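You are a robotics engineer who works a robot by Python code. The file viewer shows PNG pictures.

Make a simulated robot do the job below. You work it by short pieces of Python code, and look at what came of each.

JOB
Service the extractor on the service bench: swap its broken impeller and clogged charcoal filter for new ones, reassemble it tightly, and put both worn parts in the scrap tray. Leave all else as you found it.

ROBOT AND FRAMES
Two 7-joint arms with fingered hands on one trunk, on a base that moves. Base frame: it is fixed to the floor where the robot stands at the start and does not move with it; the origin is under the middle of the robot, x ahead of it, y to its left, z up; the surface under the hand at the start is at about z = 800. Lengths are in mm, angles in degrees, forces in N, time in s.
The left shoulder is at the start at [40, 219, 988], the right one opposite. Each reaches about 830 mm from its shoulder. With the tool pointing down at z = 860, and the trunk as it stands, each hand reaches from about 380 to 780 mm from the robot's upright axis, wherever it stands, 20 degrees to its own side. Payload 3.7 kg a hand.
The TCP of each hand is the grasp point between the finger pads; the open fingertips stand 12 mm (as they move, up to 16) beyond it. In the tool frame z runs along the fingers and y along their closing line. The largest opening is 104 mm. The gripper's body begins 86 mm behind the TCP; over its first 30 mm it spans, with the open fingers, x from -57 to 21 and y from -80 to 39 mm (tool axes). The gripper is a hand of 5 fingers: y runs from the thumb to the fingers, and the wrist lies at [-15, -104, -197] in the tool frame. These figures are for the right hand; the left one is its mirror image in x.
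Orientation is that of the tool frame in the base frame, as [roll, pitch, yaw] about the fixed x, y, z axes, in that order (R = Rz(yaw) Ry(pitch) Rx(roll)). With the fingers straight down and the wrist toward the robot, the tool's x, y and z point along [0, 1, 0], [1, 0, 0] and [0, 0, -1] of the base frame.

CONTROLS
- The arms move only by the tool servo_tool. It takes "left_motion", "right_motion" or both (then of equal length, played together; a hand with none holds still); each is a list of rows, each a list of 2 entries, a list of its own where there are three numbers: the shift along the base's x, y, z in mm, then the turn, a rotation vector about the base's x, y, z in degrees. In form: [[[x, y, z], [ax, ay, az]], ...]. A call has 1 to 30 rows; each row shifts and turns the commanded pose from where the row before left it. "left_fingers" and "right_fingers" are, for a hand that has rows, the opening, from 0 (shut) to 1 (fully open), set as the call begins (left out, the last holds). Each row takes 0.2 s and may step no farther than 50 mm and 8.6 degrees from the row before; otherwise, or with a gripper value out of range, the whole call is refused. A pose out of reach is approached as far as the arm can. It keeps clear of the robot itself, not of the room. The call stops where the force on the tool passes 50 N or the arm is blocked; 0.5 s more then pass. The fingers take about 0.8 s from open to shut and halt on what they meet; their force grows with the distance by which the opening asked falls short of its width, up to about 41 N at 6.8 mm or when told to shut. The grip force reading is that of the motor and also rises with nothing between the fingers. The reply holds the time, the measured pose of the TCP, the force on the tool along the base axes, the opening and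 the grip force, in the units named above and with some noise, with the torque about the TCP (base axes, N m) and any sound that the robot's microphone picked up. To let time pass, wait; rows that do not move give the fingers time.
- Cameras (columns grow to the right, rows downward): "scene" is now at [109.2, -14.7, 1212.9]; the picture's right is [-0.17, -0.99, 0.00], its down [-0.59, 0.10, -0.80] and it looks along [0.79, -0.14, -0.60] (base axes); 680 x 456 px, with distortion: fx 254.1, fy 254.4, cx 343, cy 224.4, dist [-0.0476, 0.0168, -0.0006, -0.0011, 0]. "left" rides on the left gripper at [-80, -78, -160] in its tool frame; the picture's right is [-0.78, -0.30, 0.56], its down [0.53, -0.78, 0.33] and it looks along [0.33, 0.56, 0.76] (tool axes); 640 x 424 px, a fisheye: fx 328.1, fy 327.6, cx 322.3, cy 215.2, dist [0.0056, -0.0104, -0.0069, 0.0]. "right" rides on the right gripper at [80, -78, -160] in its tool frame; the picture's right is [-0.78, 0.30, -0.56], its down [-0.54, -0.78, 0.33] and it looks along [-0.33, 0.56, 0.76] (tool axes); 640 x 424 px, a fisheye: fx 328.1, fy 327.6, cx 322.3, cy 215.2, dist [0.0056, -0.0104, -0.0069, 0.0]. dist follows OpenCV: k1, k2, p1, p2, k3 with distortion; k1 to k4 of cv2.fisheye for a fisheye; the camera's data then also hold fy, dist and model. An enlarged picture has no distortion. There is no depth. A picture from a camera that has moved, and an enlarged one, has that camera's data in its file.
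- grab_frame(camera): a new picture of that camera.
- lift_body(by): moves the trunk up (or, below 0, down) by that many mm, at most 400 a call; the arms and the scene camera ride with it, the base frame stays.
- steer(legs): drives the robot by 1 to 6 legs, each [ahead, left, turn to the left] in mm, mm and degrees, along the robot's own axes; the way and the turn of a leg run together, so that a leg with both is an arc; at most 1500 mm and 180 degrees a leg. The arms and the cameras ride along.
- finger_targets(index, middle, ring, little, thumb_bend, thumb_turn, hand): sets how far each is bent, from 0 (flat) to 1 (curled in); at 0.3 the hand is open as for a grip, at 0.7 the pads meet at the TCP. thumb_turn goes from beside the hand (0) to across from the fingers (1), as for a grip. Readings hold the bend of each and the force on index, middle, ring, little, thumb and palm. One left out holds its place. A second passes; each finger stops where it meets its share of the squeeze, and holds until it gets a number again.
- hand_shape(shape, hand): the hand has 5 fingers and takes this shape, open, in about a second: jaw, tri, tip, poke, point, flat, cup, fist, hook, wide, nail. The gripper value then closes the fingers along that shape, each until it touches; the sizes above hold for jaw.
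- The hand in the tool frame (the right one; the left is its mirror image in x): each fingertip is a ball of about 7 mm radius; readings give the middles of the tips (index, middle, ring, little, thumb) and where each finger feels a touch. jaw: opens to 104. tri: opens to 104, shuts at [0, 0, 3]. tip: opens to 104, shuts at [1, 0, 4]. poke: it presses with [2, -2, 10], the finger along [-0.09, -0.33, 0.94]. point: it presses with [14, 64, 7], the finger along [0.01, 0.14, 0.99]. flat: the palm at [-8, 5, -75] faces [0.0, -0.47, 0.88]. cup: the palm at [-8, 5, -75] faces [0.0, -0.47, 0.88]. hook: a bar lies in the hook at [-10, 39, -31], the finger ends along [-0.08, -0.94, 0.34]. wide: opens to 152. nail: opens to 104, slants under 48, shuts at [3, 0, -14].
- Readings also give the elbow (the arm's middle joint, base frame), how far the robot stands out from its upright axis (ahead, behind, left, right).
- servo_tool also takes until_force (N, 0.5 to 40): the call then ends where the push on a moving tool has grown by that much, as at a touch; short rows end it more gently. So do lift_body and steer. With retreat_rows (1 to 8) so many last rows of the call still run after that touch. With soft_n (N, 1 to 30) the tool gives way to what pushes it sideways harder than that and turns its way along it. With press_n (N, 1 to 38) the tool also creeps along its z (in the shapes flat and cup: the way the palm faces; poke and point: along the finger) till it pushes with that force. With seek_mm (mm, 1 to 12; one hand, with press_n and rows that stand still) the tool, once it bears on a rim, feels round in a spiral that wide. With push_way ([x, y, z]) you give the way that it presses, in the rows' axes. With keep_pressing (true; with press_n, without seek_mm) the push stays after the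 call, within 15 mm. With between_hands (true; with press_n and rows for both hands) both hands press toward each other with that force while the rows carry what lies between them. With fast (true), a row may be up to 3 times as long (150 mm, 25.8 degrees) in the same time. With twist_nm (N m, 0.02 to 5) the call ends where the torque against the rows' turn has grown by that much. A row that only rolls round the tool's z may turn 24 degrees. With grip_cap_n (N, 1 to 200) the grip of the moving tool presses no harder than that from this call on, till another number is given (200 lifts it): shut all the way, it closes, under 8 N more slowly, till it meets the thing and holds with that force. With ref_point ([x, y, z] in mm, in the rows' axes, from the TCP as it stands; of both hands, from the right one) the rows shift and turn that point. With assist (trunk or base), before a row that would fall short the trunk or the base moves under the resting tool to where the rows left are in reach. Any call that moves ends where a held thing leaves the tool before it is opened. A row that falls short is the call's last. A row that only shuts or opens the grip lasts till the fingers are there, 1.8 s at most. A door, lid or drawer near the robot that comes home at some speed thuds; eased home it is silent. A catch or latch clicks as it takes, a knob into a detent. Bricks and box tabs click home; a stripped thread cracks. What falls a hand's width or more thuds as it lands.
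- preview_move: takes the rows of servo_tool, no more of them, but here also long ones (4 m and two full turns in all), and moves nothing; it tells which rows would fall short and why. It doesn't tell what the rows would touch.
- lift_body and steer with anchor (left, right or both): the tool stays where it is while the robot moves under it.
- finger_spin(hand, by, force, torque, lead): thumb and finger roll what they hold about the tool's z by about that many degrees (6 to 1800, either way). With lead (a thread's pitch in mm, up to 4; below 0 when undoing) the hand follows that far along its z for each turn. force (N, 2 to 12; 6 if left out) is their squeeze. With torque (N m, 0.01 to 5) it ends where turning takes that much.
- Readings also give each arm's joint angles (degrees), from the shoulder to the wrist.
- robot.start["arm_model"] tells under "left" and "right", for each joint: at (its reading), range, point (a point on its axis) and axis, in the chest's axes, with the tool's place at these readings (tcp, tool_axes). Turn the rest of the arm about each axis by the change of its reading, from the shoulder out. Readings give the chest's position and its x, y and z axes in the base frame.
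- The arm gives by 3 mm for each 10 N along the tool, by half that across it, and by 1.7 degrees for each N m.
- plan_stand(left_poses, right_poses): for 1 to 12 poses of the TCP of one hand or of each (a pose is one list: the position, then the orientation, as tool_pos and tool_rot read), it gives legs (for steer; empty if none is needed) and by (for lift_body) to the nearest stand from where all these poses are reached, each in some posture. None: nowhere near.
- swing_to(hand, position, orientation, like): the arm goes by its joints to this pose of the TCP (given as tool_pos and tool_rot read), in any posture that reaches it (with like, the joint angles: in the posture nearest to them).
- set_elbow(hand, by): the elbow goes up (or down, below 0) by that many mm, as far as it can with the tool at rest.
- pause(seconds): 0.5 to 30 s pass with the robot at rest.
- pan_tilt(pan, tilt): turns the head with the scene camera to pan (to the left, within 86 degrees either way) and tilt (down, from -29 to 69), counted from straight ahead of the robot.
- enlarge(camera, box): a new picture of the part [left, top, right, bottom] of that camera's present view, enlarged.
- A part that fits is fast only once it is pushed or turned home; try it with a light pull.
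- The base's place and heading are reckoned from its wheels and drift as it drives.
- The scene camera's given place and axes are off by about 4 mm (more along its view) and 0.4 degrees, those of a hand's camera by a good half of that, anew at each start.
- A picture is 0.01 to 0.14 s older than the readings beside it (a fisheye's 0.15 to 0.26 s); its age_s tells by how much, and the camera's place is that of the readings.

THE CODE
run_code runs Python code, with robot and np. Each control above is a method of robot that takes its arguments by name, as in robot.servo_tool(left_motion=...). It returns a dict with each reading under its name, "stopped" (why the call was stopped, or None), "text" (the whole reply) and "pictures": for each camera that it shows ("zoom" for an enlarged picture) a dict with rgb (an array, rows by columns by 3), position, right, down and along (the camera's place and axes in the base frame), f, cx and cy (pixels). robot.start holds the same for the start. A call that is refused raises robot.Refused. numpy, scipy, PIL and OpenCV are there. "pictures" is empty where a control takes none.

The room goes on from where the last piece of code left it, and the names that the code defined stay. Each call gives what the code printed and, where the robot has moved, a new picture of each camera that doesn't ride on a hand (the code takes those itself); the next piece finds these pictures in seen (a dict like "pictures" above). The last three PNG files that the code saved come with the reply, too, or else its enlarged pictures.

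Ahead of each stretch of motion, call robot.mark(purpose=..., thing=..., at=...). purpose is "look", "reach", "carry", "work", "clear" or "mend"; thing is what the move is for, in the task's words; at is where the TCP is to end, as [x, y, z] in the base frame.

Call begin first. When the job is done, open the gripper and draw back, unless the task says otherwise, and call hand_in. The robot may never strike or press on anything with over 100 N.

Request:
begin()

```text
The code runs in /workdir/runs/start0.
t: 0.0
left_tool_pos: [532.9, 285.9, 1053.9]
left_tool_rot: [-179.7, 0.0, 89.9]
left_contact_force: [-0.3, 0.3, -0.4]
left_moment: [0.01, 0.04, -0.01]
left_opening: 103.8
left_finger_force: 0.0
left_shape: jaw
left_bend: [0.3, 0.3, 0.3, 0.3, 0.3, 0.97]
left_finger forces: [0.1, 0.0, 0.1, 0.1, 0.0, 0.2]
left_fingertips: [[-6.3, 57.7, 2.5], [11.0, 59.7, 3.7], [28.9, 60.3, -0.7], [43.5, 57.5, -19.3], [-0.7, -59.0, 1.8]]
left_joint angles: [91.4, 37.8, -34.8, 85.6, 56.8, -115.3, 26.5]
left_elbow: [298.6, 405.5, 1012.1]
right_tool_pos: [537.8, -223.0, 1117.4]
right_tool_rot: [-179.9, 0.0, 90.0]
right_contact_force: [0.0, 0.2, 0.4]
right_moment: [-0.02, 0.04, 0.01]
right_opening: 103.6
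right_finger_force: 0.1
right_shape: jaw
right_bend: [0.3, 0.3, 0.3, 0.3, 0.3, 0.97]
right_finger forces: [0.0, 0.0, 0.0, 0.0, 0.0, 0.0]
right_fingertips: [[5.8, 57.8, 3.3], [-11.3, 58.9, 4.5], [-27.9, 58.8, -0.2], [-43.2, 56.8, -19.8], [-0.3, -58.8, 1.7]]
right_joint angles: [112.3, 33.3, -58.3, 74.0, -109.1, 108.4, -145.9]
right_elbow: [292.4, -378.2, 1098.9]
trunk travel left (down, up): [-225.0, 246.0]
robot x, y, heading: [-2.9, 1.6, 0.1]
stands out: [614.0, 427.0, 483.0, 457.0]
chest position: [1.8, 0.5, 988.2]
chest axes: [[1.0, 0.0, -0.002], [0.0, 1.0, -0.0002], [0.002, 0.0002, 1.0]]
head pan, tilt: [-9.8, 36.7]
at 0 s; pictures: scene
```

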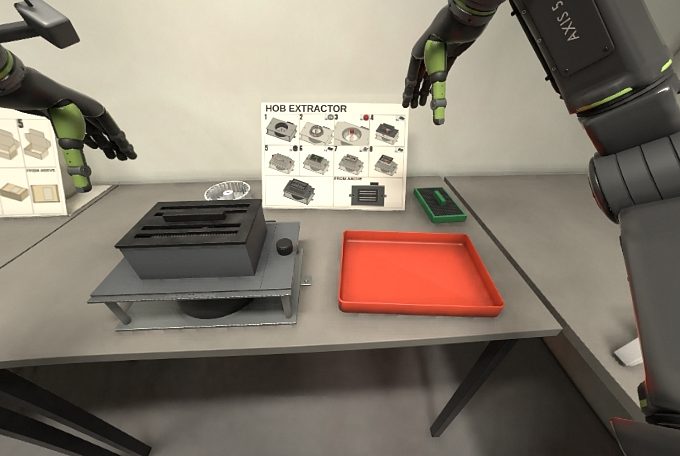

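```python
from PIL import Image
import os, json
def save(p,name):
    Image.fromarray(p['rgb']).save(name)
print(robot.start.keys())
print(robot.start['arm_model'])
r=robot.enlarge(camera='scene',box=[255,95,415,215]); save(r['pictures']['zoom'],'a.png'); print(r['text'])
r=robot.enlarge(camera='scene',box=[70,165,330,340]); save(r['pictures']['zoom'],'b.png')
r=robot.enlarge(camera='scene',box=[395,170,485,235]); save(r['pictures']['zoom'],'c.png')
print({k:v for k,v in r['pictures']['zoom'].items() if k!='rgb'}, r['pictures']['zoom']['rgb'].shape)
```

```text
dict_keys(['stopped', 'text', 't', 'left_tool_pos', 'left_tool_rot', 'left_contact_force', 'left_moment', 'left_opening', 'left_finger_force', 'left_shape', 'left_bend', 'left_finger forces', 'left_fingertips', 'left_joint angles', 'left_elbow', 'right_tool_pos', 'right_tool_rot', 'right_contact_force', 'right_moment', 'right_opening', 'right_finger_force', 'right_shape', 'right_bend', 'right_finger forces', 'right_fingertips', 'right_joint angles', 'right_elbow', 'trunk travel left (down, up)', 'robot x, y, heading', 'stands out', 'chest position', 'chest axes', 'head pan, tilt', 'pictures', 'arm_model'])
{'left': {'at': [91.39, 37.78, -34.78, 85.63, 56.83, -115.29, 26.46], 'range': [[-66.0, 170.0], [-23.0, 147.0], [-147.0, 147.0], [2.0, 144.0], [-164.0, 164.0], [-115.0, 115.0], [-172.0, 172.0]], 'point': [[38.1, 150.4, 0.7], [38.1, 218.9, 0.7], [113.2, 277.2, 2.7], [295.2, 404.2, 23.9], [346.8, 379.4, 100.8], [423.8, 299.1, 265.9], [457.0, 299.1, 222.1]], 'axis': [[0.0, -1.0, -0.0002], [-0.0262, -0.0002, 0.9997], [-0.7901, -0.6127, -0.0209], [0.518, -0.649, -0.5572], [-0.3871, 0.4031, -0.8293], [-0.3551, -0.8952, -0.2693], [-0.6041, -0.0001, 0.7969]], 'slides': [False, False, False, False, False, False, False],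 'tcp': [528.8, 284.2, 69.0], 'tool_axes': [[0.0001, 1.0, 0.0002], [1.0, -0.0001, 0.0028], [0.0028, 0.0002, -1.0]]}, 'right': {'at': [112.29, 33.34, -58.3, 74.03, -109.15, 108.39, -145.9], 'range': [[-66.0, 170.0], [-23.0, 147.0], [-147.0, 147.0], [2.0, 144.0], [-164.0, 164.0], [-115.0, 115.0], [-172.0, 172.0]], 'point': [[38.1, -150.9, 0.6], [38.1, -219.4, 0.6], [111.6, -271.7, 30.9], [287.7, -379.5, 114.9], [342.1, -344.1, 185.4], [428.8, -238.2, 330.0], [462.0, -238.2, 286.1]], 'axis': [[0.0, -1.0, -0.0002], [0.3812, 0.0002, -0.9245], [0.7724, -0.5497, 0.3183], [-0.5913, -0.4392, 0.6764], [0.4355, 0.532, 0.7262], [-0.4473, 0.828, -0.3383], [0.6039, 0.0006, -0.797]], 'slides': [False, False, False, False, False, False, False], 'tcp': [533.8, -223.1, 133.0], 'tool_axes': [[-0.0005, 1.0, 0.0004], [1.0, 0.0005, 0.0026], [0.0026, 0.0004, -1.0]]}}
3.74 times; it has an f, cx and cy of its own
{'position': array([ 109.2,  -14.7, 1212.9]), 'right': array([-1.701e-01, -9.854e-01,  6.000e-04]), 'down': array([-0.5907,  0.1015, -0.8005]), 'along': array([ 0.7888, -0.1365, -0.5994]), 'f': 1753.4, 'cx': -338.6, 'cy': 380.6, 'age_s': 0.028} (455, 680, 3)
at 0 s; pictures: a.png, b.png, c.png
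```

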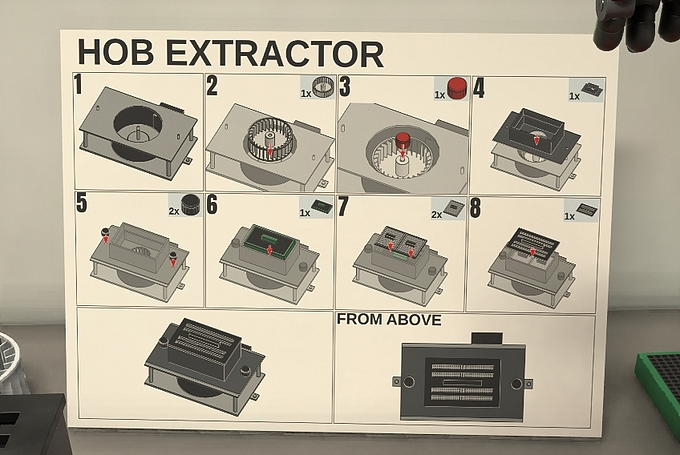

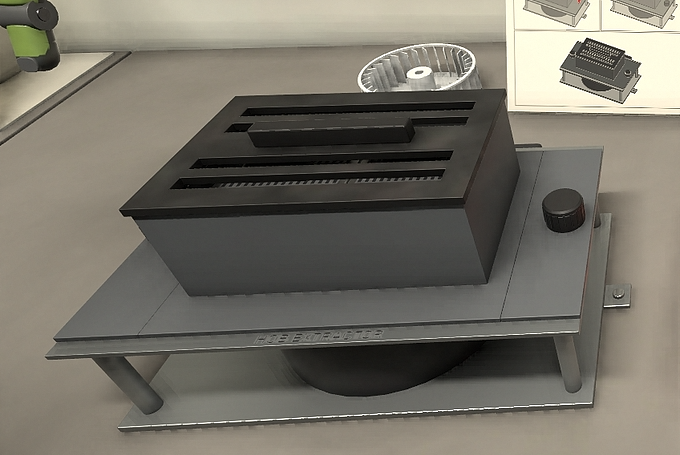

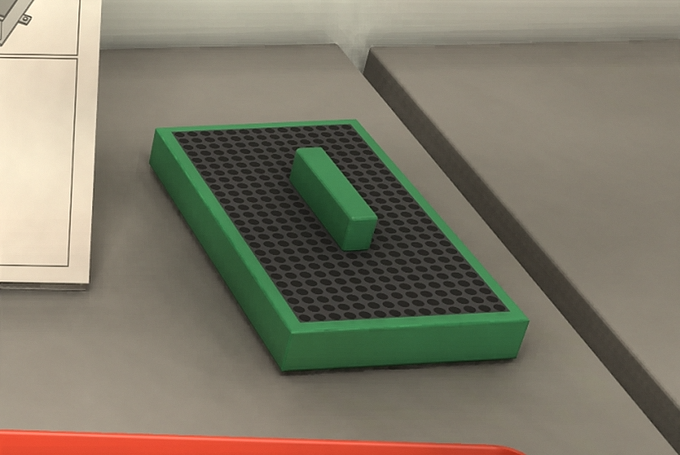

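```python
ims=[]
for box in [[262,112,336,149],[332,112,406,149],[260,145,334,182],[332,145,406,182]]:
    r=robot.enlarge(camera='scene',box=box); ims.append(r['pictures']['zoom']['rgb']); print(r['text'], ims[-1].shape)
Image.fromarray(np.vstack(ims[:2])).save('a.png')
Image.fromarray(np.vstack(ims[2:])).save('b.png')
ims=[]
for box in [[270,174,325,209],[340,176,395,211]]:
    r=robot.enlarge(camera='scene',box=box); ims.append(r['pictures']['zoom']['rgb']); print(r['text'], ims[-1].shape)
Image.fromarray(np.vstack(ims)).save('c.png')
```

```text
9.08 times; it has an f, cx and cy of its own (455, 680, 3)
9.09 times; it has an f, cx and cy of its own (455, 680, 3)
9.11 times; it has an f, cx and cy of its own (455, 680, 3)
9.12 times; it has an f, cx and cy of its own (455, 680, 3)
12.29 times; it has an f, cx and cy of its own (455, 680, 3)
12.32 times; it has an f, cx and cy of its own (455, 680, 3)
at 0 s; pictures: a.png, b.png, c.png
```

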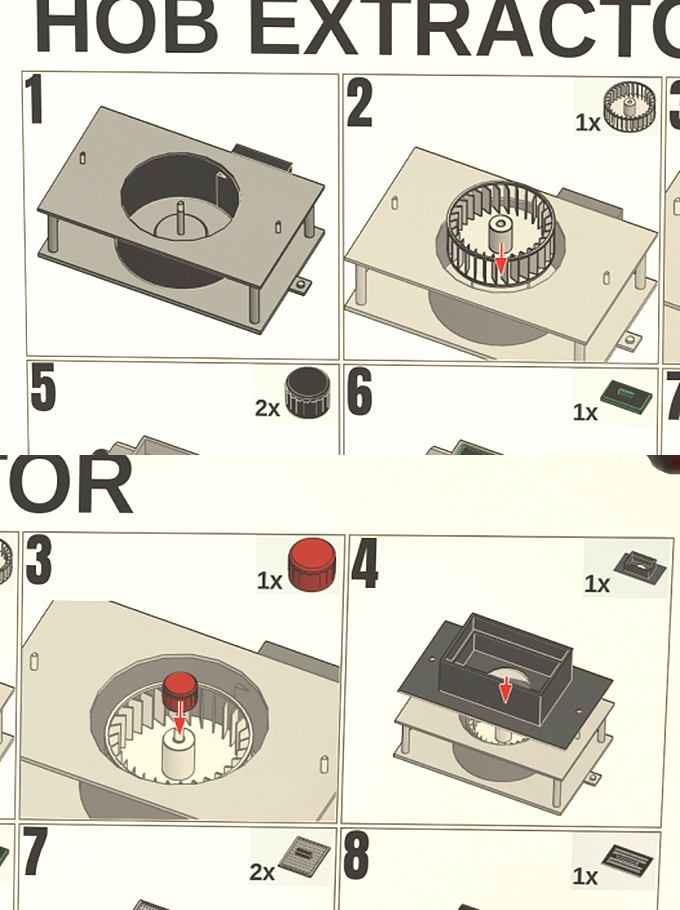

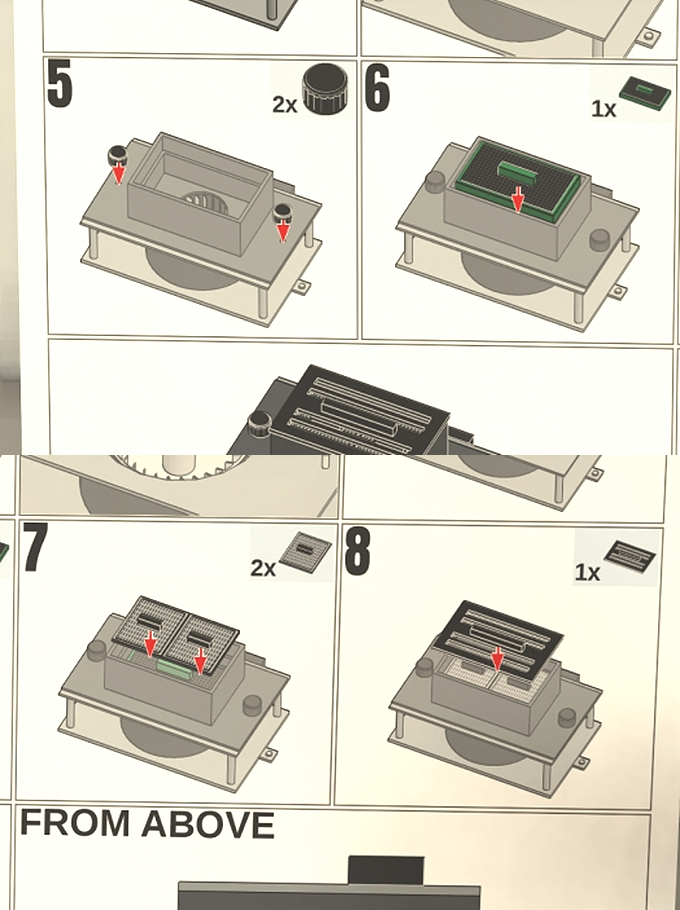

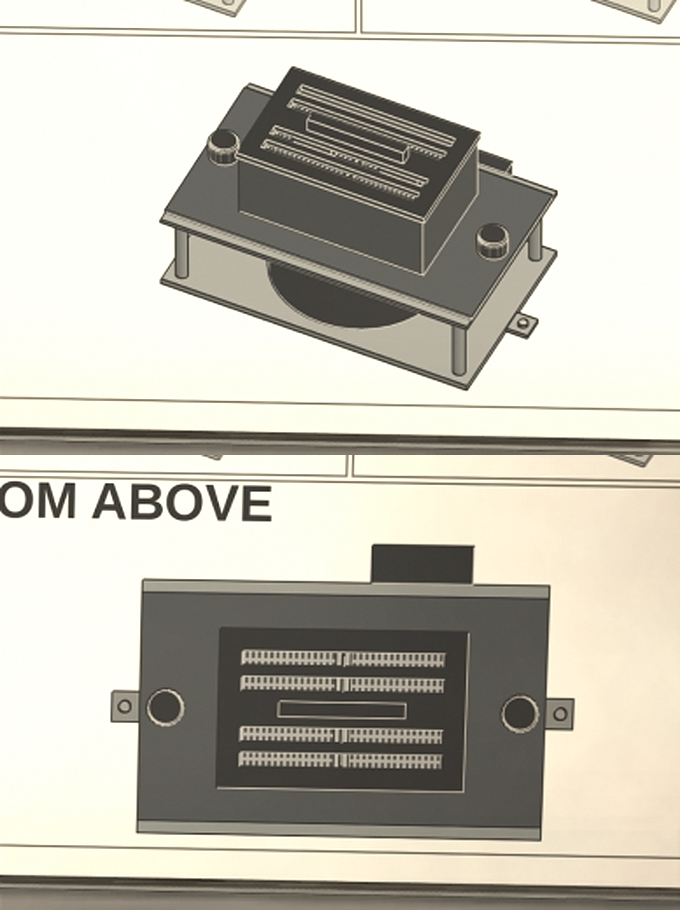

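```python
S0=robot.start['pictures']['scene']
print({k:v for k,v in S0.items() if k!='rgb'})
r=robot.grab_frame(camera='left'); L0=r['pictures']['left']; save(L0,'a.png'); print(r['text']); print({k:v for k,v in L0.items() if k!='rgb'})
r=robot.grab_frame(camera='right'); R0=r['pictures']['right']; save(R0,'b.png'); print({k:v for k,v in R0.items() if k!='rgb'})
Image.fromarray(S0['rgb']).resize((1360,912),Image.LANCZOS).save('c.png')
```

```text
{'position': array([ 109.2,  -14.7, 1212.9]), 'right': array([-1.701e-01, -9.854e-01,  6.000e-04]), 'down': array([-0.5907,  0.1015, -0.8005]), 'along': array([ 0.7888, -0.1365, -0.5994]), 'f': 254.1, 'cx': 343.0, 'cy': 224.4, 'fy': 254.4, 'dist': array([-0.0476,  0.0168, -0.0006, -0.0011,  0.    ]), 'model': 'radial', 'age_s': 0.028}
taken
{'position': array([ 455. ,  204. , 1214.3]), 'right': array([-0.2967, -0.7762, -0.5562]), 'down': array([-0.7776,  0.5346, -0.3312]), 'along': array([ 0.5544,  0.3342, -0.7622]), 'f': 328.1, 'cx': 322.3, 'cy': 215.2, 'fy': 327.6, 'dist': array([ 0.0056, -0.0104, -0.0069,  0.    ]), 'model': 'fisheye', 'age_s': 0.181}
{'position': array([ 459.8, -141.7, 1276.7]), 'right': array([ 0.2972, -0.7754,  0.5572]), 'down': array([-0.777 , -0.5356, -0.3309]), 'along': array([ 0.555 , -0.3345, -0.7616]), 'f': 328.1, 'cx': 322.3, 'cy': 215.2, 'fy': 327.6, 'dist': array([ 0.0056, -0.0104, -0.0069,  0.    ]), 'model': 'fisheye', 'age_s': 0.183}
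at 0 s; pictures: a.png, b.png, c.png
```

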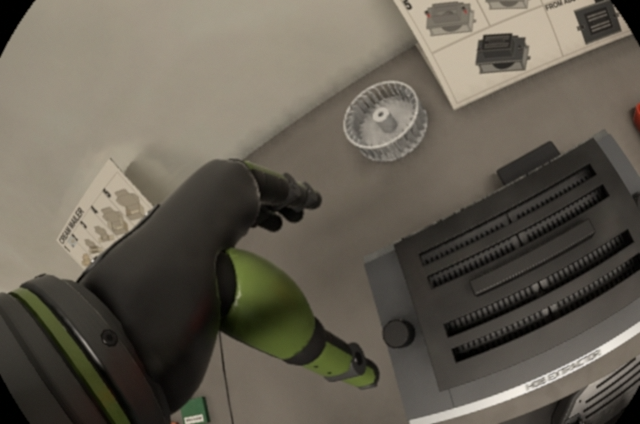

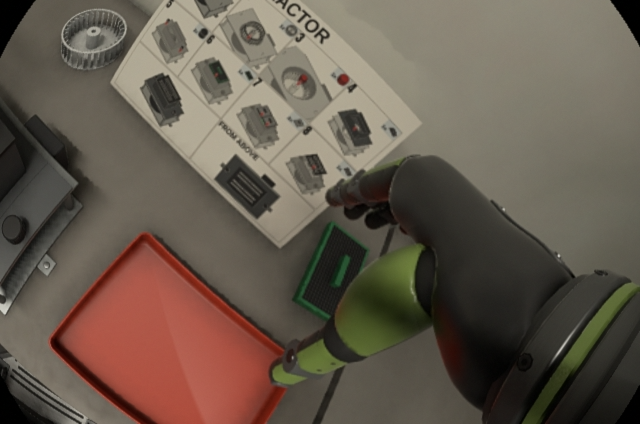

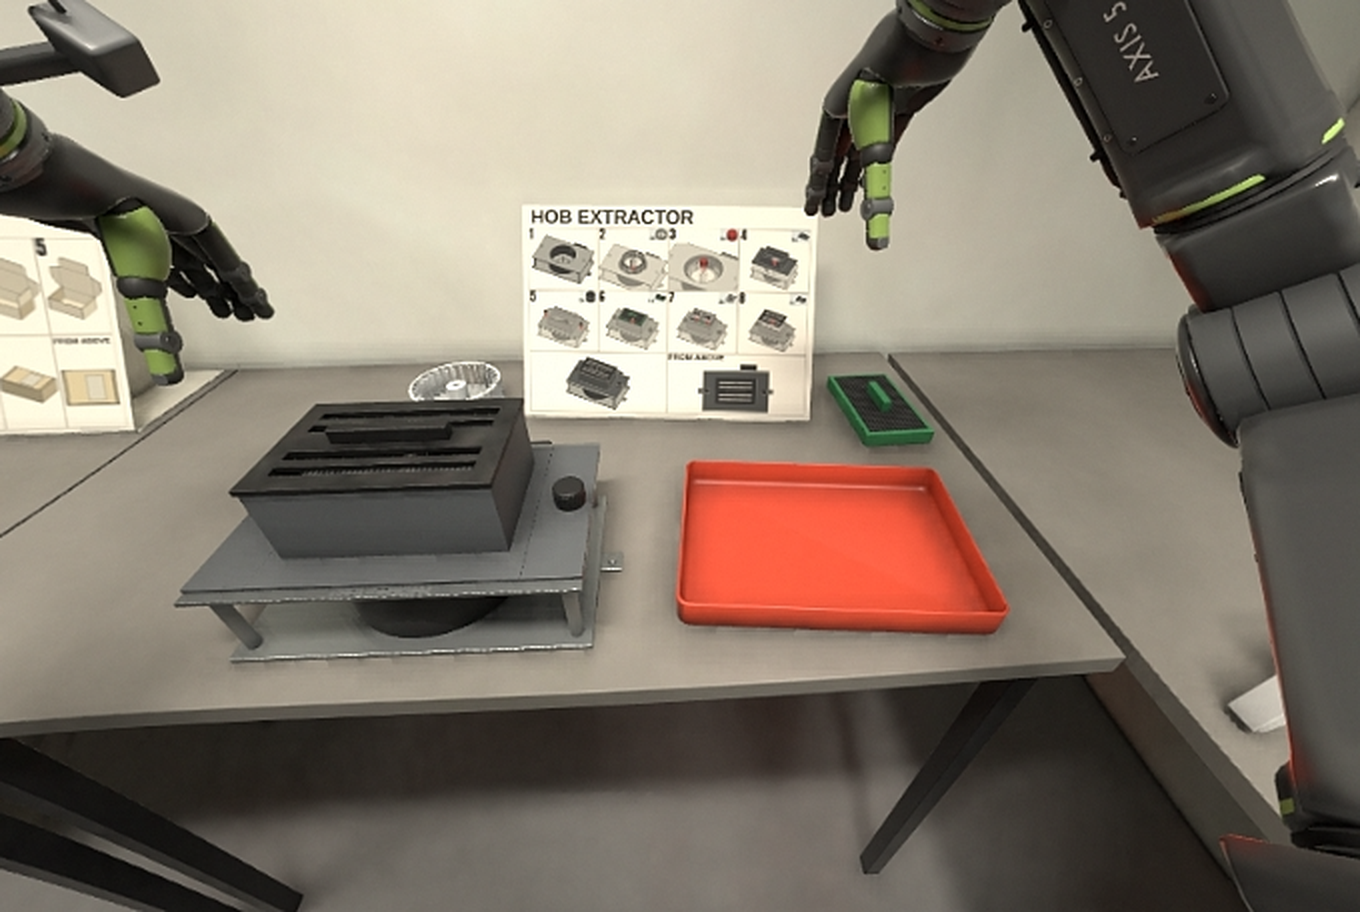

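```python
import cv2
from PIL import ImageDraw
from scipy.spatial.transform import Rotation as Rot
np.set_printoptions(precision=1,suppress=True,linewidth=160)
def camR(p): return np.array([p['right'],p['down'],p['along']],float)
def Kof(p): return np.array([[p['f'],0,p['cx']],[0,p.get('fy',p['f']),p['cy']],[0,0,1.]])
def ray(p,uv):
    uv=np.array(uv,float).reshape(1,1,2); m=p.get('model')
    if m=='fisheye': n=cv2.fisheye.undistortPoints(uv,Kof(p),np.array(p['dist'],float))[0,0]
    elif m: n=cv2.undistortPointsIter(uv,Kof(p),np.array(p['dist'],float),None,None,(3,100,1e-9))[0,0]
    else: n=np.array([(uv[0,0,0]-p['cx'])/p['f'],(uv[0,0,1]-p['cy'])/p.get('fy',p['f'])])
    d=camR(p).T@np.array([n[0],n[1],1.]); return d/np.linalg.norm(d)
def proj(p,X):
    X=np.array(X,float); sh=X.shape[:-1]; c=(X.reshape(-1,3)-p['position'])@camR(p).T; m=p.get('model')
    fy=p.get('fy',p['f'])
    if m=='fisheye':
        r=np.hypot(c[:,0],c[:,1])+1e-9; th=np.arctan2(r,c[:,2]); k=p['dist']
        td=th*(1+k[0]*th**2+k[1]*th**4+k[2]*th**6+k[3]*th**8); td=np.where(th>1.35,99,td)
        x=c[:,0]/r*td; y=c[:,1]/r*td
    else:
        z=np.maximum(c[:,2],1e-3); x=c[:,0]/z; y=c[:,1]/z
        if m:
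            k=p['dist']; r2=x*x+y*y; q=1+k[0]*r2+k[1]*r2**2+k[4]*r2**3
            x,y=x*q+2*k[2]*x*y+k[3]*(r2+2*x*x), y*q+k[2]*(r2+2*y*y)+2*k[3]*x*y
    return np.stack([p['f']*x+p['cx'],fy*y+p['cy']],-1).reshape(sh+(2,))
def onz(p,uv,z):
    d=ray(p,uv); o=np.array(p['position'],float); return o+d*(z-o[2])/d[2]
def tri(*obs):
    A=np.zeros((3,3));b=np.zeros(3);L=[]
    for p,uv in obs:
        d=ray(p,uv);M=np.eye(3)-np.outer(d,d);A+=M;b+=M@p['position'];L.append((M,p['position']))
    X=np.linalg.solve(A,b); return X,np.array([np.linalg.norm(M@(X-o)) for M,o in L])
def ortho(p,z,xr,yr,s=2.0,grid=50):
    xs=np.arange(xr[1],xr[0],-1/s); ys=np.arange(yr[1],yr[0],-1/s)
    X,Y=np.meshgrid(xs,ys,indexing='ij'); uv=proj(p,np.stack([X,Y,np.full_like(X,z)],-1)).astype(np.float32)
    im=Image.fromarray(cv2.remap(p['rgb'],uv[...,0],uv[...,1],cv2.INTER_CUBIC)); d=ImageDraw.Draw(im)
    if grid:
        gx=np.arange(np.ceil(xr[0]/grid)*grid,xr[1],grid); gy=np.arange(np.ceil(yr[0]/grid)*grid,yr[1],grid)
        for x in gx:
            d.text((2,(xr[1]-x)*s),str(int(x)),fill=(255,255,0))
            for y in gy:
                u,v=(yr[1]-y)*s,(xr[1]-x)*s; d.line([u-3,v,u+3,v],fill=(0,255,255)); d.line([u,v-3,u,v+3],fill=(0,255,255))
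        for y in gy: d.text(((yr[1]-y)*s,2),str(int(y)),fill=(255,255,0))
    return im
def zoom(cam,box,name=None,gamma=None):
    p=robot.enlarge(camera=cam,box=[int(v) for v in box])['pictures']['zoom']
    if name:
        im=p['rgb'] if not gamma else (255*(p['rgb']/255.)**gamma).astype(np.uint8)
        Image.fromarray(im).save(name)
    return p
def grab(cam,name=None):
    p=robot.grab_frame(camera=cam)['pictures'][cam]
    if name: save(p,name)
    return p
ZS=zoom('scene',[70,165,330,340],'a.png',0.7)
ZL=zoom('left',[350,120,640,424],'b.png',0.7)
ZR=zoom('right',[0,100,220,330],'c.png',0.7)
```

```text
at 0 s; pictures: a.png, b.png, c.png
```

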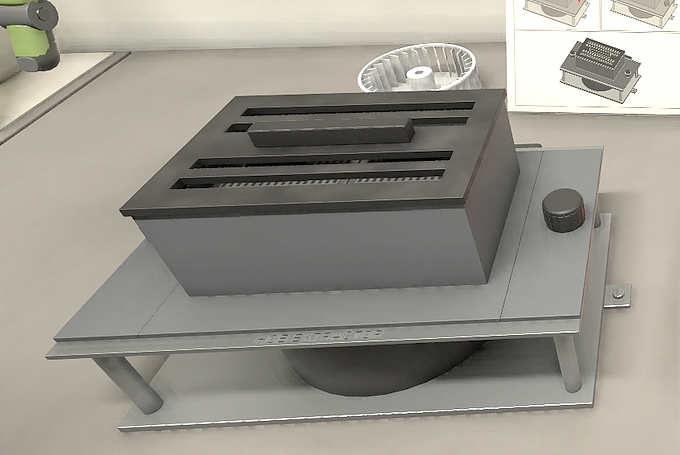

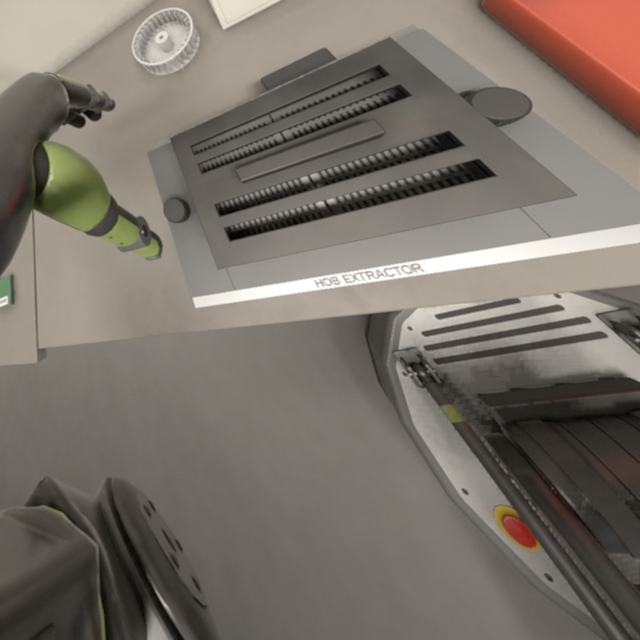

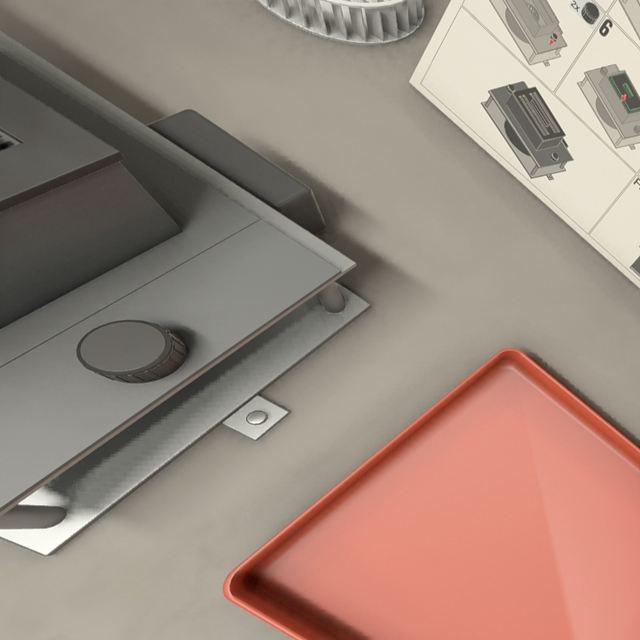

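```python
pts={
'grille NL':[(ZS,(120,209)),(ZL,(218,267))],
'grille NR':[(ZS,(464,197)),(ZL,(577,194))],
'grille FR':[(ZS,(505,89)),(ZL,(390,38)),(ZR,(121,153))],
'grille FL':[(ZS,(236,96)),(ZL,(171,138))],
'knobR top':[(ZS,(562.5,200)),(ZL,(502,104)),(ZR,(122,346))],
'deck FR':[(ZS,(603,146)),(ZL,(412,26)),(ZR,(356,263))],
'deck NL':[(ZS,(46,357)),(ZL,(196,308))],
'screw':[(ZS,(618,293)),(ZR,(257,417))],
'base NR':[(ZS,(593,403)),(ZR,(47,554))],
'imp hub':[(ZS,(419,72)),(ZL,(161,36)),(R0,(94,31))],
'handle NL':[(ZS,(248,131)),(ZL,(241,181))],
'handle NR':[(ZS,(408,125)),(ZL,(384,133))],
}
for k,o in pts.items(): print(k,*tri(*o))
ortho(S0,800,(250,950),(-650,650),s=1.0).save('a.png')
ortho(L0,800,(250,950),(-250,750),s=1.0).save('b.png')
ortho(R0,800,(250,950),(-650,350),s=1.0).save('c.png')
```

```text
grille NL [443.6 276.  963.1] [1. 1.]
grille NR [421.   80.  963.8] [1.4 1.4]
grille FR [547.   67.1 963.2] [1.7 1.5 1.7]
grille FL [568.  261.5 963.2] [1. 1.]
knobR top [478.9  31.7 905.9] [1.8 1.8 2.2]
deck FR [577.8   1.4 879.8] [1.6 1.7 2.3]
deck NL [411.9 342.3 880.9] [0.2 0.2]
screw [478.5   1.5 796.4] [0.3 0.3]
base NR [379.5  24.6 796.5] [0.3 0.3]
imp hub [828.5 213.8 836. ] [2.8 2.2 2.1]
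handle NL [495.1 221.2 976.8] [0.8 0.8]
handle NR [484.6 122.  976.5] [0.3 0.3]
at 0 s; pictures: a.png, b.png, c.png
```

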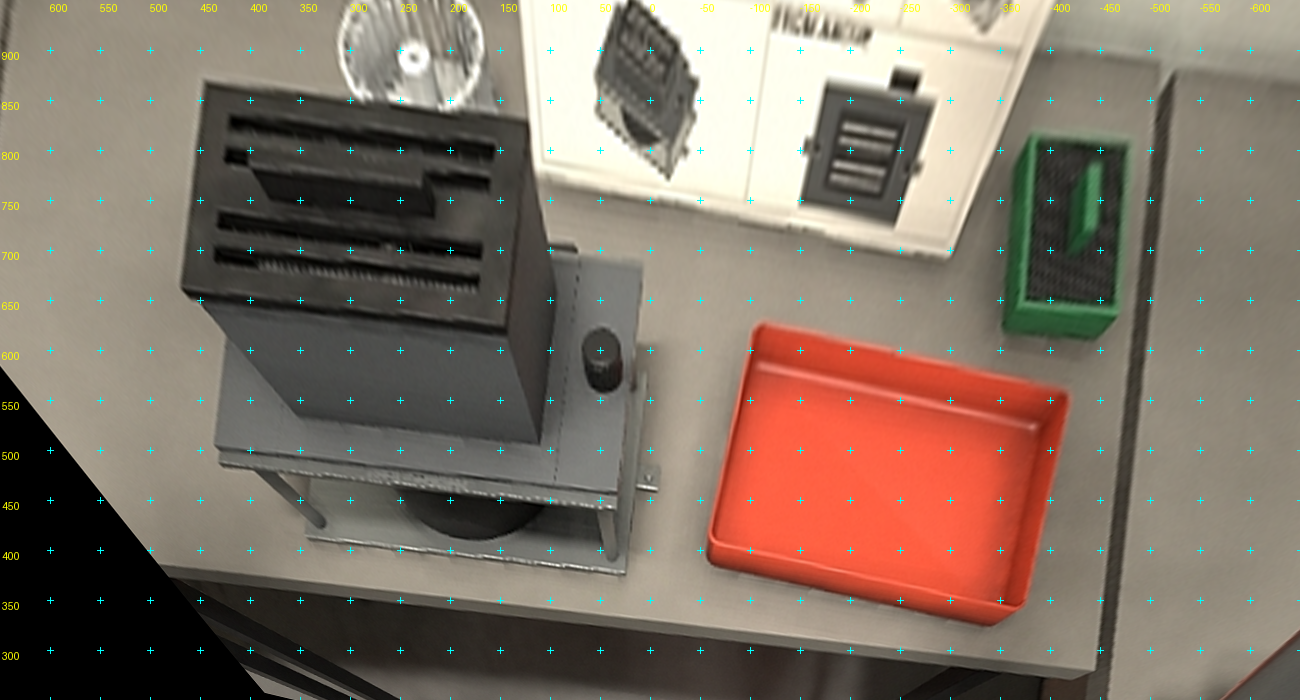

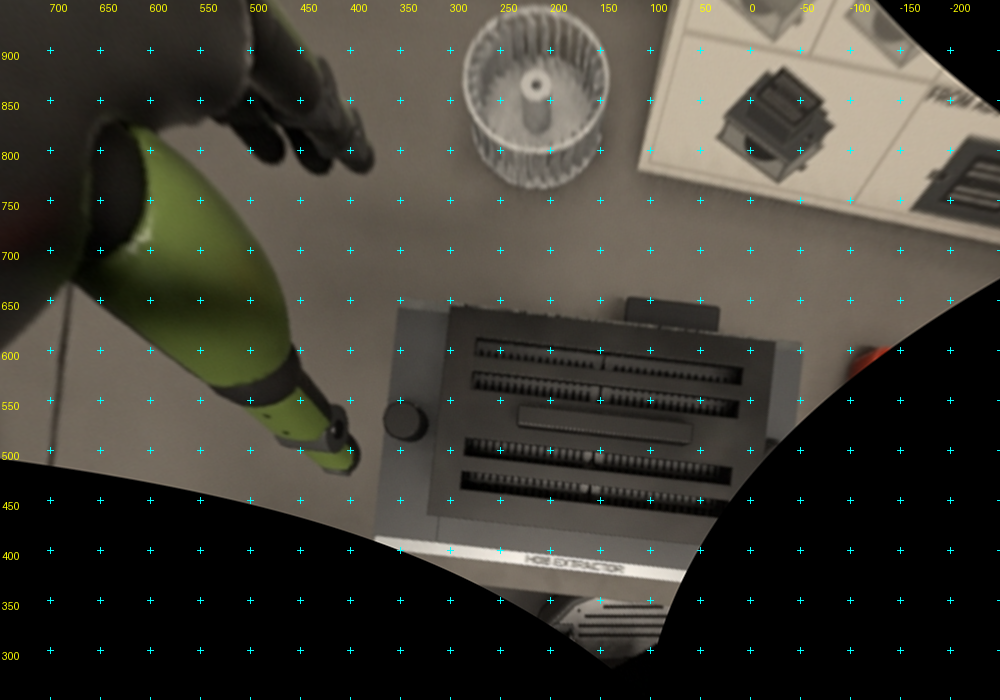

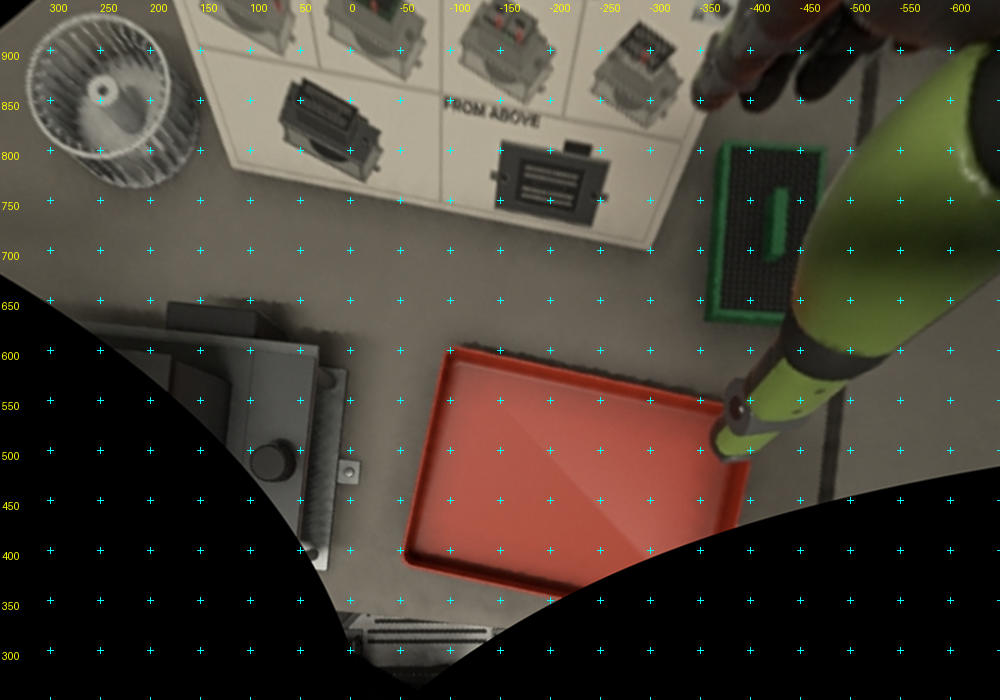

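```python
BL=zoom('left',[480,300,640,424],'a.png',0.7)
BR=zoom('right',[0,300,160,424],'b.png',0.7)
print({k:v for k,v in BL.items() if k!='rgb'})
print(robot.plan_stand(left_poses=[[828,214,830,180,0,90],[495,171,1040,180,0,83.5],[495,171,850,180,0,83.5],[511,311,897,180,0,83.5],[520,530,930,180,0,83.5]],
  right_poses=[[715,-400,825,180,0,0],[495,171,1040,180,0,83.5],[495,171,850,180,0,83.5],[479,32,897,180,0,83.5],[470,-230,830,180,0,83.5]])['text'])
```

```text
{'position': array([ 455. ,  204. , 1214.3]), 'right': array([-0.3, -0.8, -0.6]), 'down': array([-0.8,  0.5, -0.3]), 'along': array([ 0.6,  0.3, -0.8]), 'f': 344.7, 'cx': -99.4, 'cy': -99.4, 'age_s': 0.181}
legs: [[225.0, 225.0, 0.0]]
by: -100.0
at 0 s; pictures: scene, a.png, b.png
```

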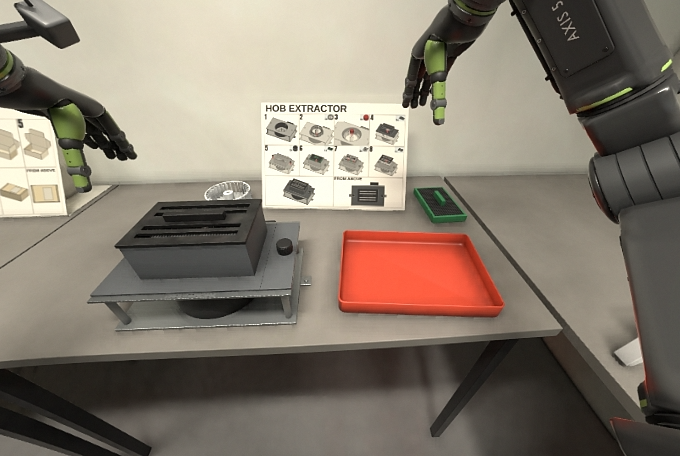

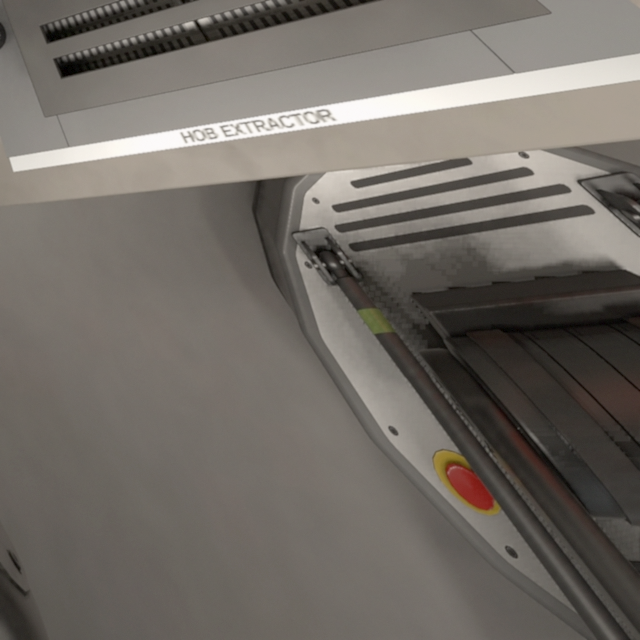

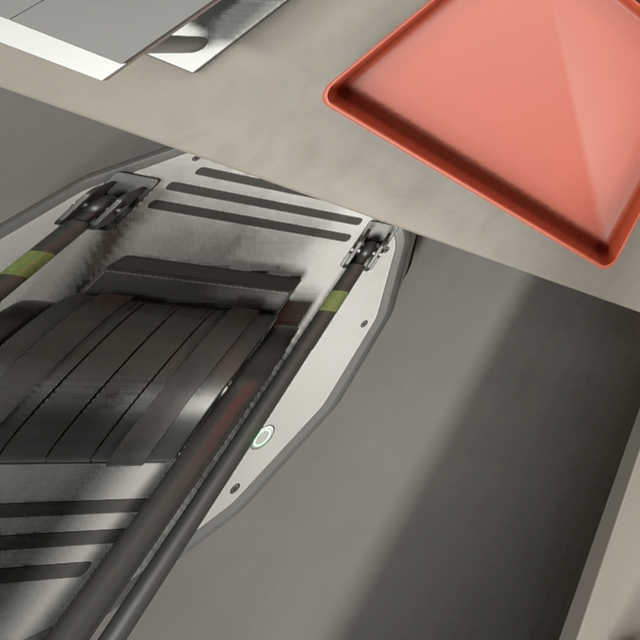

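```python
from scipy.optimize import least_squares
AM=robot.start['arm_model']
def fk(h,q):
    m=AM[h]; R=np.eye(3); t=np.zeros(3); P=[]
    for i in range(7):
        a=np.array(m['axis'][i]); a=a/np.linalg.norm(a); p=np.array(m['point'][i]); P.append(R@p+t)
        Ri=Rot.from_rotvec(a*np.radians(q[i]-m['at'][i])).as_matrix()
        t=R@(p-Ri@p)+t; R=R@Ri
    return R@np.array(m['tcp'])+t, R@np.array(m['tool_axes']).T, np.array(P)
def Rdown(yaw,tilt=0):
    # yaw: heading of tool y (thumb->fingers); tilt>0: fingers point forward (wrist lower)
    return (Rot.from_euler('z',yaw,degrees=True)*Rot.from_euler('y',-tilt,degrees=True)).as_matrix()@np.array([[0,1,0],[1,0,0],[0,0,-1.]])
def rpy(R): return Rot.from_matrix(R).as_euler('xyz',degrees=True)
def Rof(e): return Rot.from_euler('xyz',e,degrees=True).as_matrix()
def ik(h,pos,R,chest,q0,cyaw=0,w=0.02):
    Rc=Rot.from_euler('z',cyaw,degrees=True).as_matrix()
    p=Rc.T@(np.array(pos,float)-chest); Rt=Rc.T@R; rg=np.array(AM[h]['range'])
    q0=np.clip(q0,rg[:,0]+.5,rg[:,1]-.5)
    def f(q):
        a,b,_=fk(h,q); return np.r_[a-p,Rot.from_matrix(b@Rt.T).as_rotvec()*300,w*(q-q0)]
    s=least_squares(f,q0,bounds=(rg[:,0],rg[:,1]),max_nfev=60)
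    return s.x,np.linalg.norm(s.fun[:6])
qL0=np.array(AM['left']['at']); qR0=np.array(AM['right']['at'])
for h,q in (('left',qL0),('right',qR0)):
    print(h,fk(h,q)[2])
tests=[('left','imp',[828,214,830],-6.5),('left','hi',[495,171,1040],-6.5),('left','lo',[495,171,850],-6.5),('left','knob',[511,311,897],-6.5),('left','park',[495,530,880],-6.5),('left','park2',[673,453,815],-6.5),
('right','filt',[715,-400,825],90),('right','filt',[715,-400,825],-90),('right','hi',[495,171,1040],-6.5),('right','lo',[495,171,850],-6.5),('right','knob',[479,32,897],-6.5),('right','tray',[470,-230,830],-6.5),('right','park',[665,-130,815],-6.5)]
for chest in ([0,0,988],[120,60,1100],[160,60,1100],[160,60,1200]):
    print(chest)
    for h,n,p,y in tests:
        q,e=ik(h,p,Rdown(y),np.array(chest,float),qL0 if h=='left' else qR0); print('  ',h,n,y,q,round(e,1))
```

```text
left [[ 38.1 150.4   0.7]
 [ 38.1 218.9   0.7]
 [113.2 277.2   2.7]
 [295.2 404.2  23.9]
 [346.8 379.4 100.8]
 [423.8 299.1 265.9]
 [457.  299.1 222.1]]
right [[  38.1 -150.9    0.6]
 [  38.1 -219.4    0.6]
 [ 111.6 -271.7   30.9]
 [ 287.7 -379.5  114.9]
 [ 342.1 -344.1  185.4]
 [ 428.8 -238.2  330. ]
 [ 462.  -238.2  286.1]]
[0, 0, 988]
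   left imp -6.5 [ 89.6   4.3 -45.8   7.5  49.1 -51.5  -5.6] 65.1
   left hi -6.5 [  92.8   31.9  -42.6   97.2   64.7 -115.    42.2] 0.0
   left lo -6.5 [  61.3   38.2  -40.9  115.4   48.8 -101.9   44.5] 0.0
   left knob -6.5 [ 61.4  53.1 -28.9 105.   61.4 -97.   24.9] 0.0
   left park -6.5 [ 50.8  68.3 -15.1  78.5  73.3 -86.2 -10.6] 0.0
   left park2 -6.5 [ 77.1  36.8 -35.2  35.1  56.7 -70.8 -20.4] 0.0
   right filt 90 [  90.1   27.  -147.     2.  -164.   -91.6 -112.1] 136.5
   right filt -90 [  92.3   10.3  -84.5    7.5 -132.8   85.8  -93.2] 44.9
   right hi -6.5 [ 114.6  -22.4  -68.2   44.9 -118.9  103.3 -112.5] 0.0
   right lo -6.5 [  89.9  -15.5  -78.2   68.7 -131.8   98.9  -96.4] 0.0
   right knob -6.5 [  90.6    8.6  -71.1   98.1 -125.6  108.8  -96.4] 0.0
   right tray -6.5 [  78.4   58.1  -68.2  122.6 -123.1   89.1 -113.9] 0.0
   right park -6.5 [  82.7   21.5  -71.8   67.7 -130.6   77.6 -129.5] 0.0
[120, 60, 1100]
   left imp -6.5 [ 67.9  14.  -49.8  47.9  39.7 -63.2  18.5] 0.0
   left hi -6.5 [  85.4   35.6  -51.7  132.4   71.6 -115.    75.7] 0.0
   left lo -6.5 [  44.    37.4  -54.9  138.6   29.7 -104.5   64. ] 0.0
   left knob -6.5 [ 48.4  72.6 -45.8 137.8  55.6 -78.7  53.7] 0.0
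   left park -6.5 [ 75.7 103.7 -83.3 114.4  86.5 -45.4   6.1] 0.0
   left park2 -6.5 [ 38.   55.9 -30.   87.8  57.3 -64.5   8.9] 0.0
   right filt 90 [  78.9   34.8 -147.     2.  -164.   -95.3 -123.7] 82.9
   right filt -90 [  74.7   38.5  -74.1   52.8 -139.3   96.   -78.3] 0.0
   right hi -6.5 [ 101.7   -5.9  -73.9   99.9 -112.4  115.   -76.7] 0.0
   right lo -6.5 [  75.1   -4.4  -88.7  104.8 -139.1  109.6  -73.4] 0.0
   right knob -6.5 [  78.1   19.6  -81.3  131.9 -131.4  115.   -74.1] 0.0
   right tray -6.5 [  71.5   84.5  -91.3  143.3 -143.5   68.1 -102.7] 0.0
   right park -6.5 [  65.4   43.9  -73.9  102.9 -140.7   76.  -113.9] 0.0
[160, 60, 1100]
   left imp -6.5 [ 62.3  20.7 -50.   65.7  37.9 -69.5  26. ] 0.0
   left hi -6.5 [  90.6   36.8  -53.7  139.1   79.3 -115.    85.2] 0.0
   left lo -6.5 [  47.    38.7  -61.5  144.    30.5 -107.4   71.6] 8.7
   left knob -6.5 [ 58.   80.4 -57.7 144.   57.3 -74.   58.6] 7.2
   left park -6.5 [ 83.6 111.2 -90.4 120.   86.9 -46.5   3.3] 0.0
   left park2 -6.5 [ 34.7  66.3 -35.2  97.5  61.2 -58.5  16.5] 0.0
   right filt 90 [  78.    36.6 -147.     2.  -164.   -98.9 -124.6] 69.8
   right filt -90 [  71.2   46.9  -72.4   68.9 -138.3  101.1  -73. ] 0.0
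   right hi -6.5 [ 105.9   -7.   -75.3  105.1 -105.4  115.   -68. ] 0.0
   right lo -6.5 [  76.8   -6.7  -91.6  110.1 -135.5  112.8  -65.1] 0.1
   right knob -6.5 [  84.8   16.8  -87.7  137.9 -124.5  115.   -60.9] 0.0
   right tray -6.5 [  86.2   89.1 -108.3  144.  -142.1   63.5 -105.1] 27.9
   right park -6.5 [  64.    48.   -74.8  112.4 -142.2   79.1 -109. ] 0.0
[160, 60, 1200]
   left imp -6.5 [ 55.4  17.7 -51.9  56.2  34.4 -56.3  25. ] 0.0
   left hi -6.5 [  68.3   36.3  -56.9  144.    55.8 -115.    79.9] 11.0
   left lo -6.5 [ 29.7  42.1 -66.6 137.1   9.9 -91.5  68.4] 0.0
   left knob -6.5 [ 38.7  77.8 -63.7 140.8  31.4 -64.   65.8] 0.0
   left park -6.5 [ 63.7 104.7 -94.9 115.2  73.8 -23.3  12.7] 0.0
   left park2 -6.5 [ 28.9  61.2 -41.3  89.   55.4 -45.3  15.8] 0.0
   right filt 90 [  69.3   34.3 -147.     2.  -164.   -89.9 -129.7] 56.8
   right filt -90 [  62.5   42.   -74.    59.4 -141.3   89.5  -69.5] 0.0
   right hi -6.5 [  90.5   -7.6  -83.5  110.5 -120.2  115.   -64.4] 0.0
   right lo -6.5 [  62.8   -5.   -99.2  103.6 -151.6  106.3  -67.8] 0.0
   right knob -6.5 [  71.7   18.4 -100.9  133.5 -146.1  109.4  -62.5] 0.0
   right tray -6.5 [ -26.7   36.6    3.2  139.1 -164.    74.1 -147.6] 1.5
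   right park -6.5 [  53.3   44.8  -78.   103.8 -154.    68.7 -106. ] 0.0
at 0 s; pictures: none, as the robot has not moved
```

```python
A1=zoom('scene',[380,90,500,235],'a.png',0.8)
A2=zoom('right',[260,90,440,330],'b.png',0.7)
A3=zoom('left',[335,70,440,170],'c.png',0.8)
```

```text
at 0 s; pictures: a.png, b.png, c.png
```

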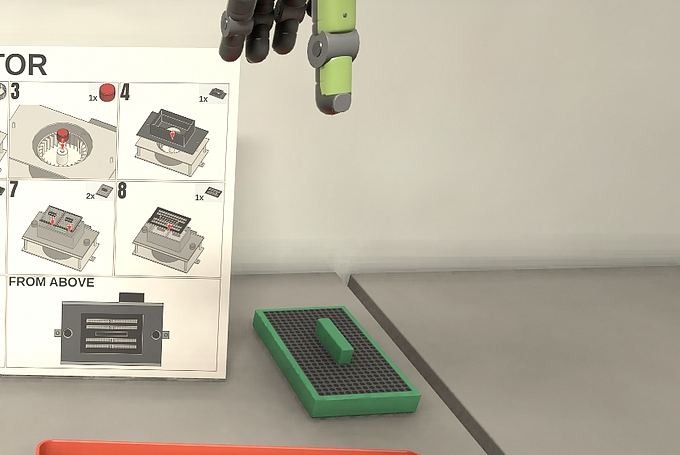

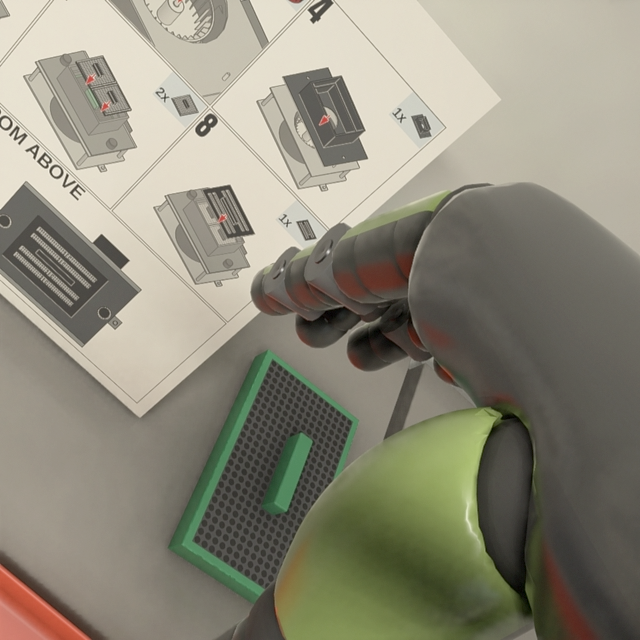

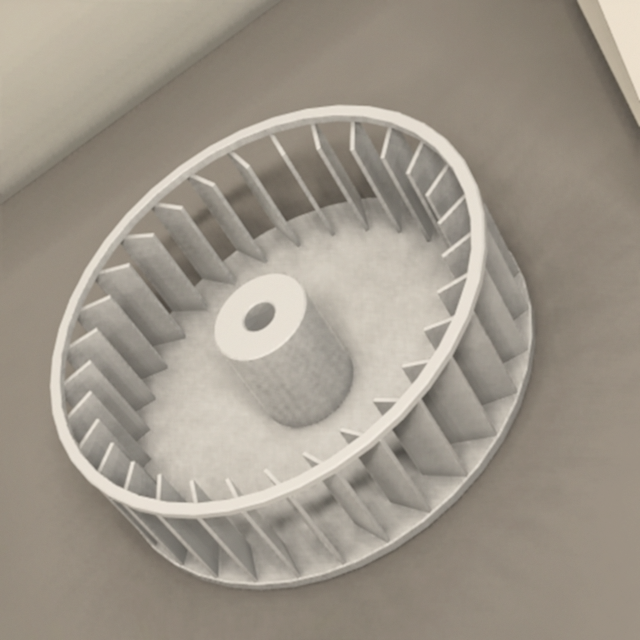

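```python
A4=zoom('right',[45,0,145,85],'a.png',0.8)
pts={
'sheet TR':[(A1,(240,47)),(A2,(500,99))],
'sheet BR':[(A1,(226,378)),(A2,(141,416))],
'filt FL':[(A1,(255,310)),(A2,(266,350))],
'filt FR':[(A1,(345,306)),(A2,(358,420))],
'filt NL':[(A1,(315,398)),(A2,(184,548))],
'filt NL bot':[(A1,(311,417)),(A2,(169,547))],
'h FL':[(A1,(317,319)),(A2,(299,432))],
'h NR':[(A1,(353,349)),(A2,(288,513))],
'hub':[(A3,(260,317)),(ZS,(419,72))],
}
for k,o in pts.items(): print(k,*tri(*o))
for uv in [(340,308),(499,315),(470,235),(344,231)]: print('tray',onz(S0,uv,825))
for uv in [(0,362),(562,330),(443,176),(119,185),(0,266)]: print('table',onz(S0,uv,793))
```

```text
sheet TR [ 861.1 -337.4 1056.6] [1.5 1.5]
sheet BR [ 705.3 -305.6  790.2] [1.3 1.3]
filt FL [ 803.  -372.9  806.5] [1.5 1.5]
filt FR [ 800.2 -476.5  803.2] [1.5 1.5]
filt NL [ 629.5 -359.6  812.5] [1.1 1.1]
filt NL bot [ 633.5 -361.7  787.9] [0.3 0.3]
h FL [ 746.  -413.2  823.1] [1.1 1.1]
h NR [ 683.9 -421.3  824.4] [0.6 0.6]
hub [828.7 213.8 833.5] [1.1 1.1]
tray [376.6 -55.7 825. ]
tray [ 312.3 -327.7  825. ]
tray [ 524.5 -401.5  825. ]
tray [ 592.6 -100.9  825. ]
table [389.2 498.7 793. ]
table [ 279.8 -447.6  793. ]
table [ 895.7 -530.8  793. ]
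table [1028.9  640.6  793. ]
table [636.8 695.7 793. ]
at 0 s; pictures: a.png
```

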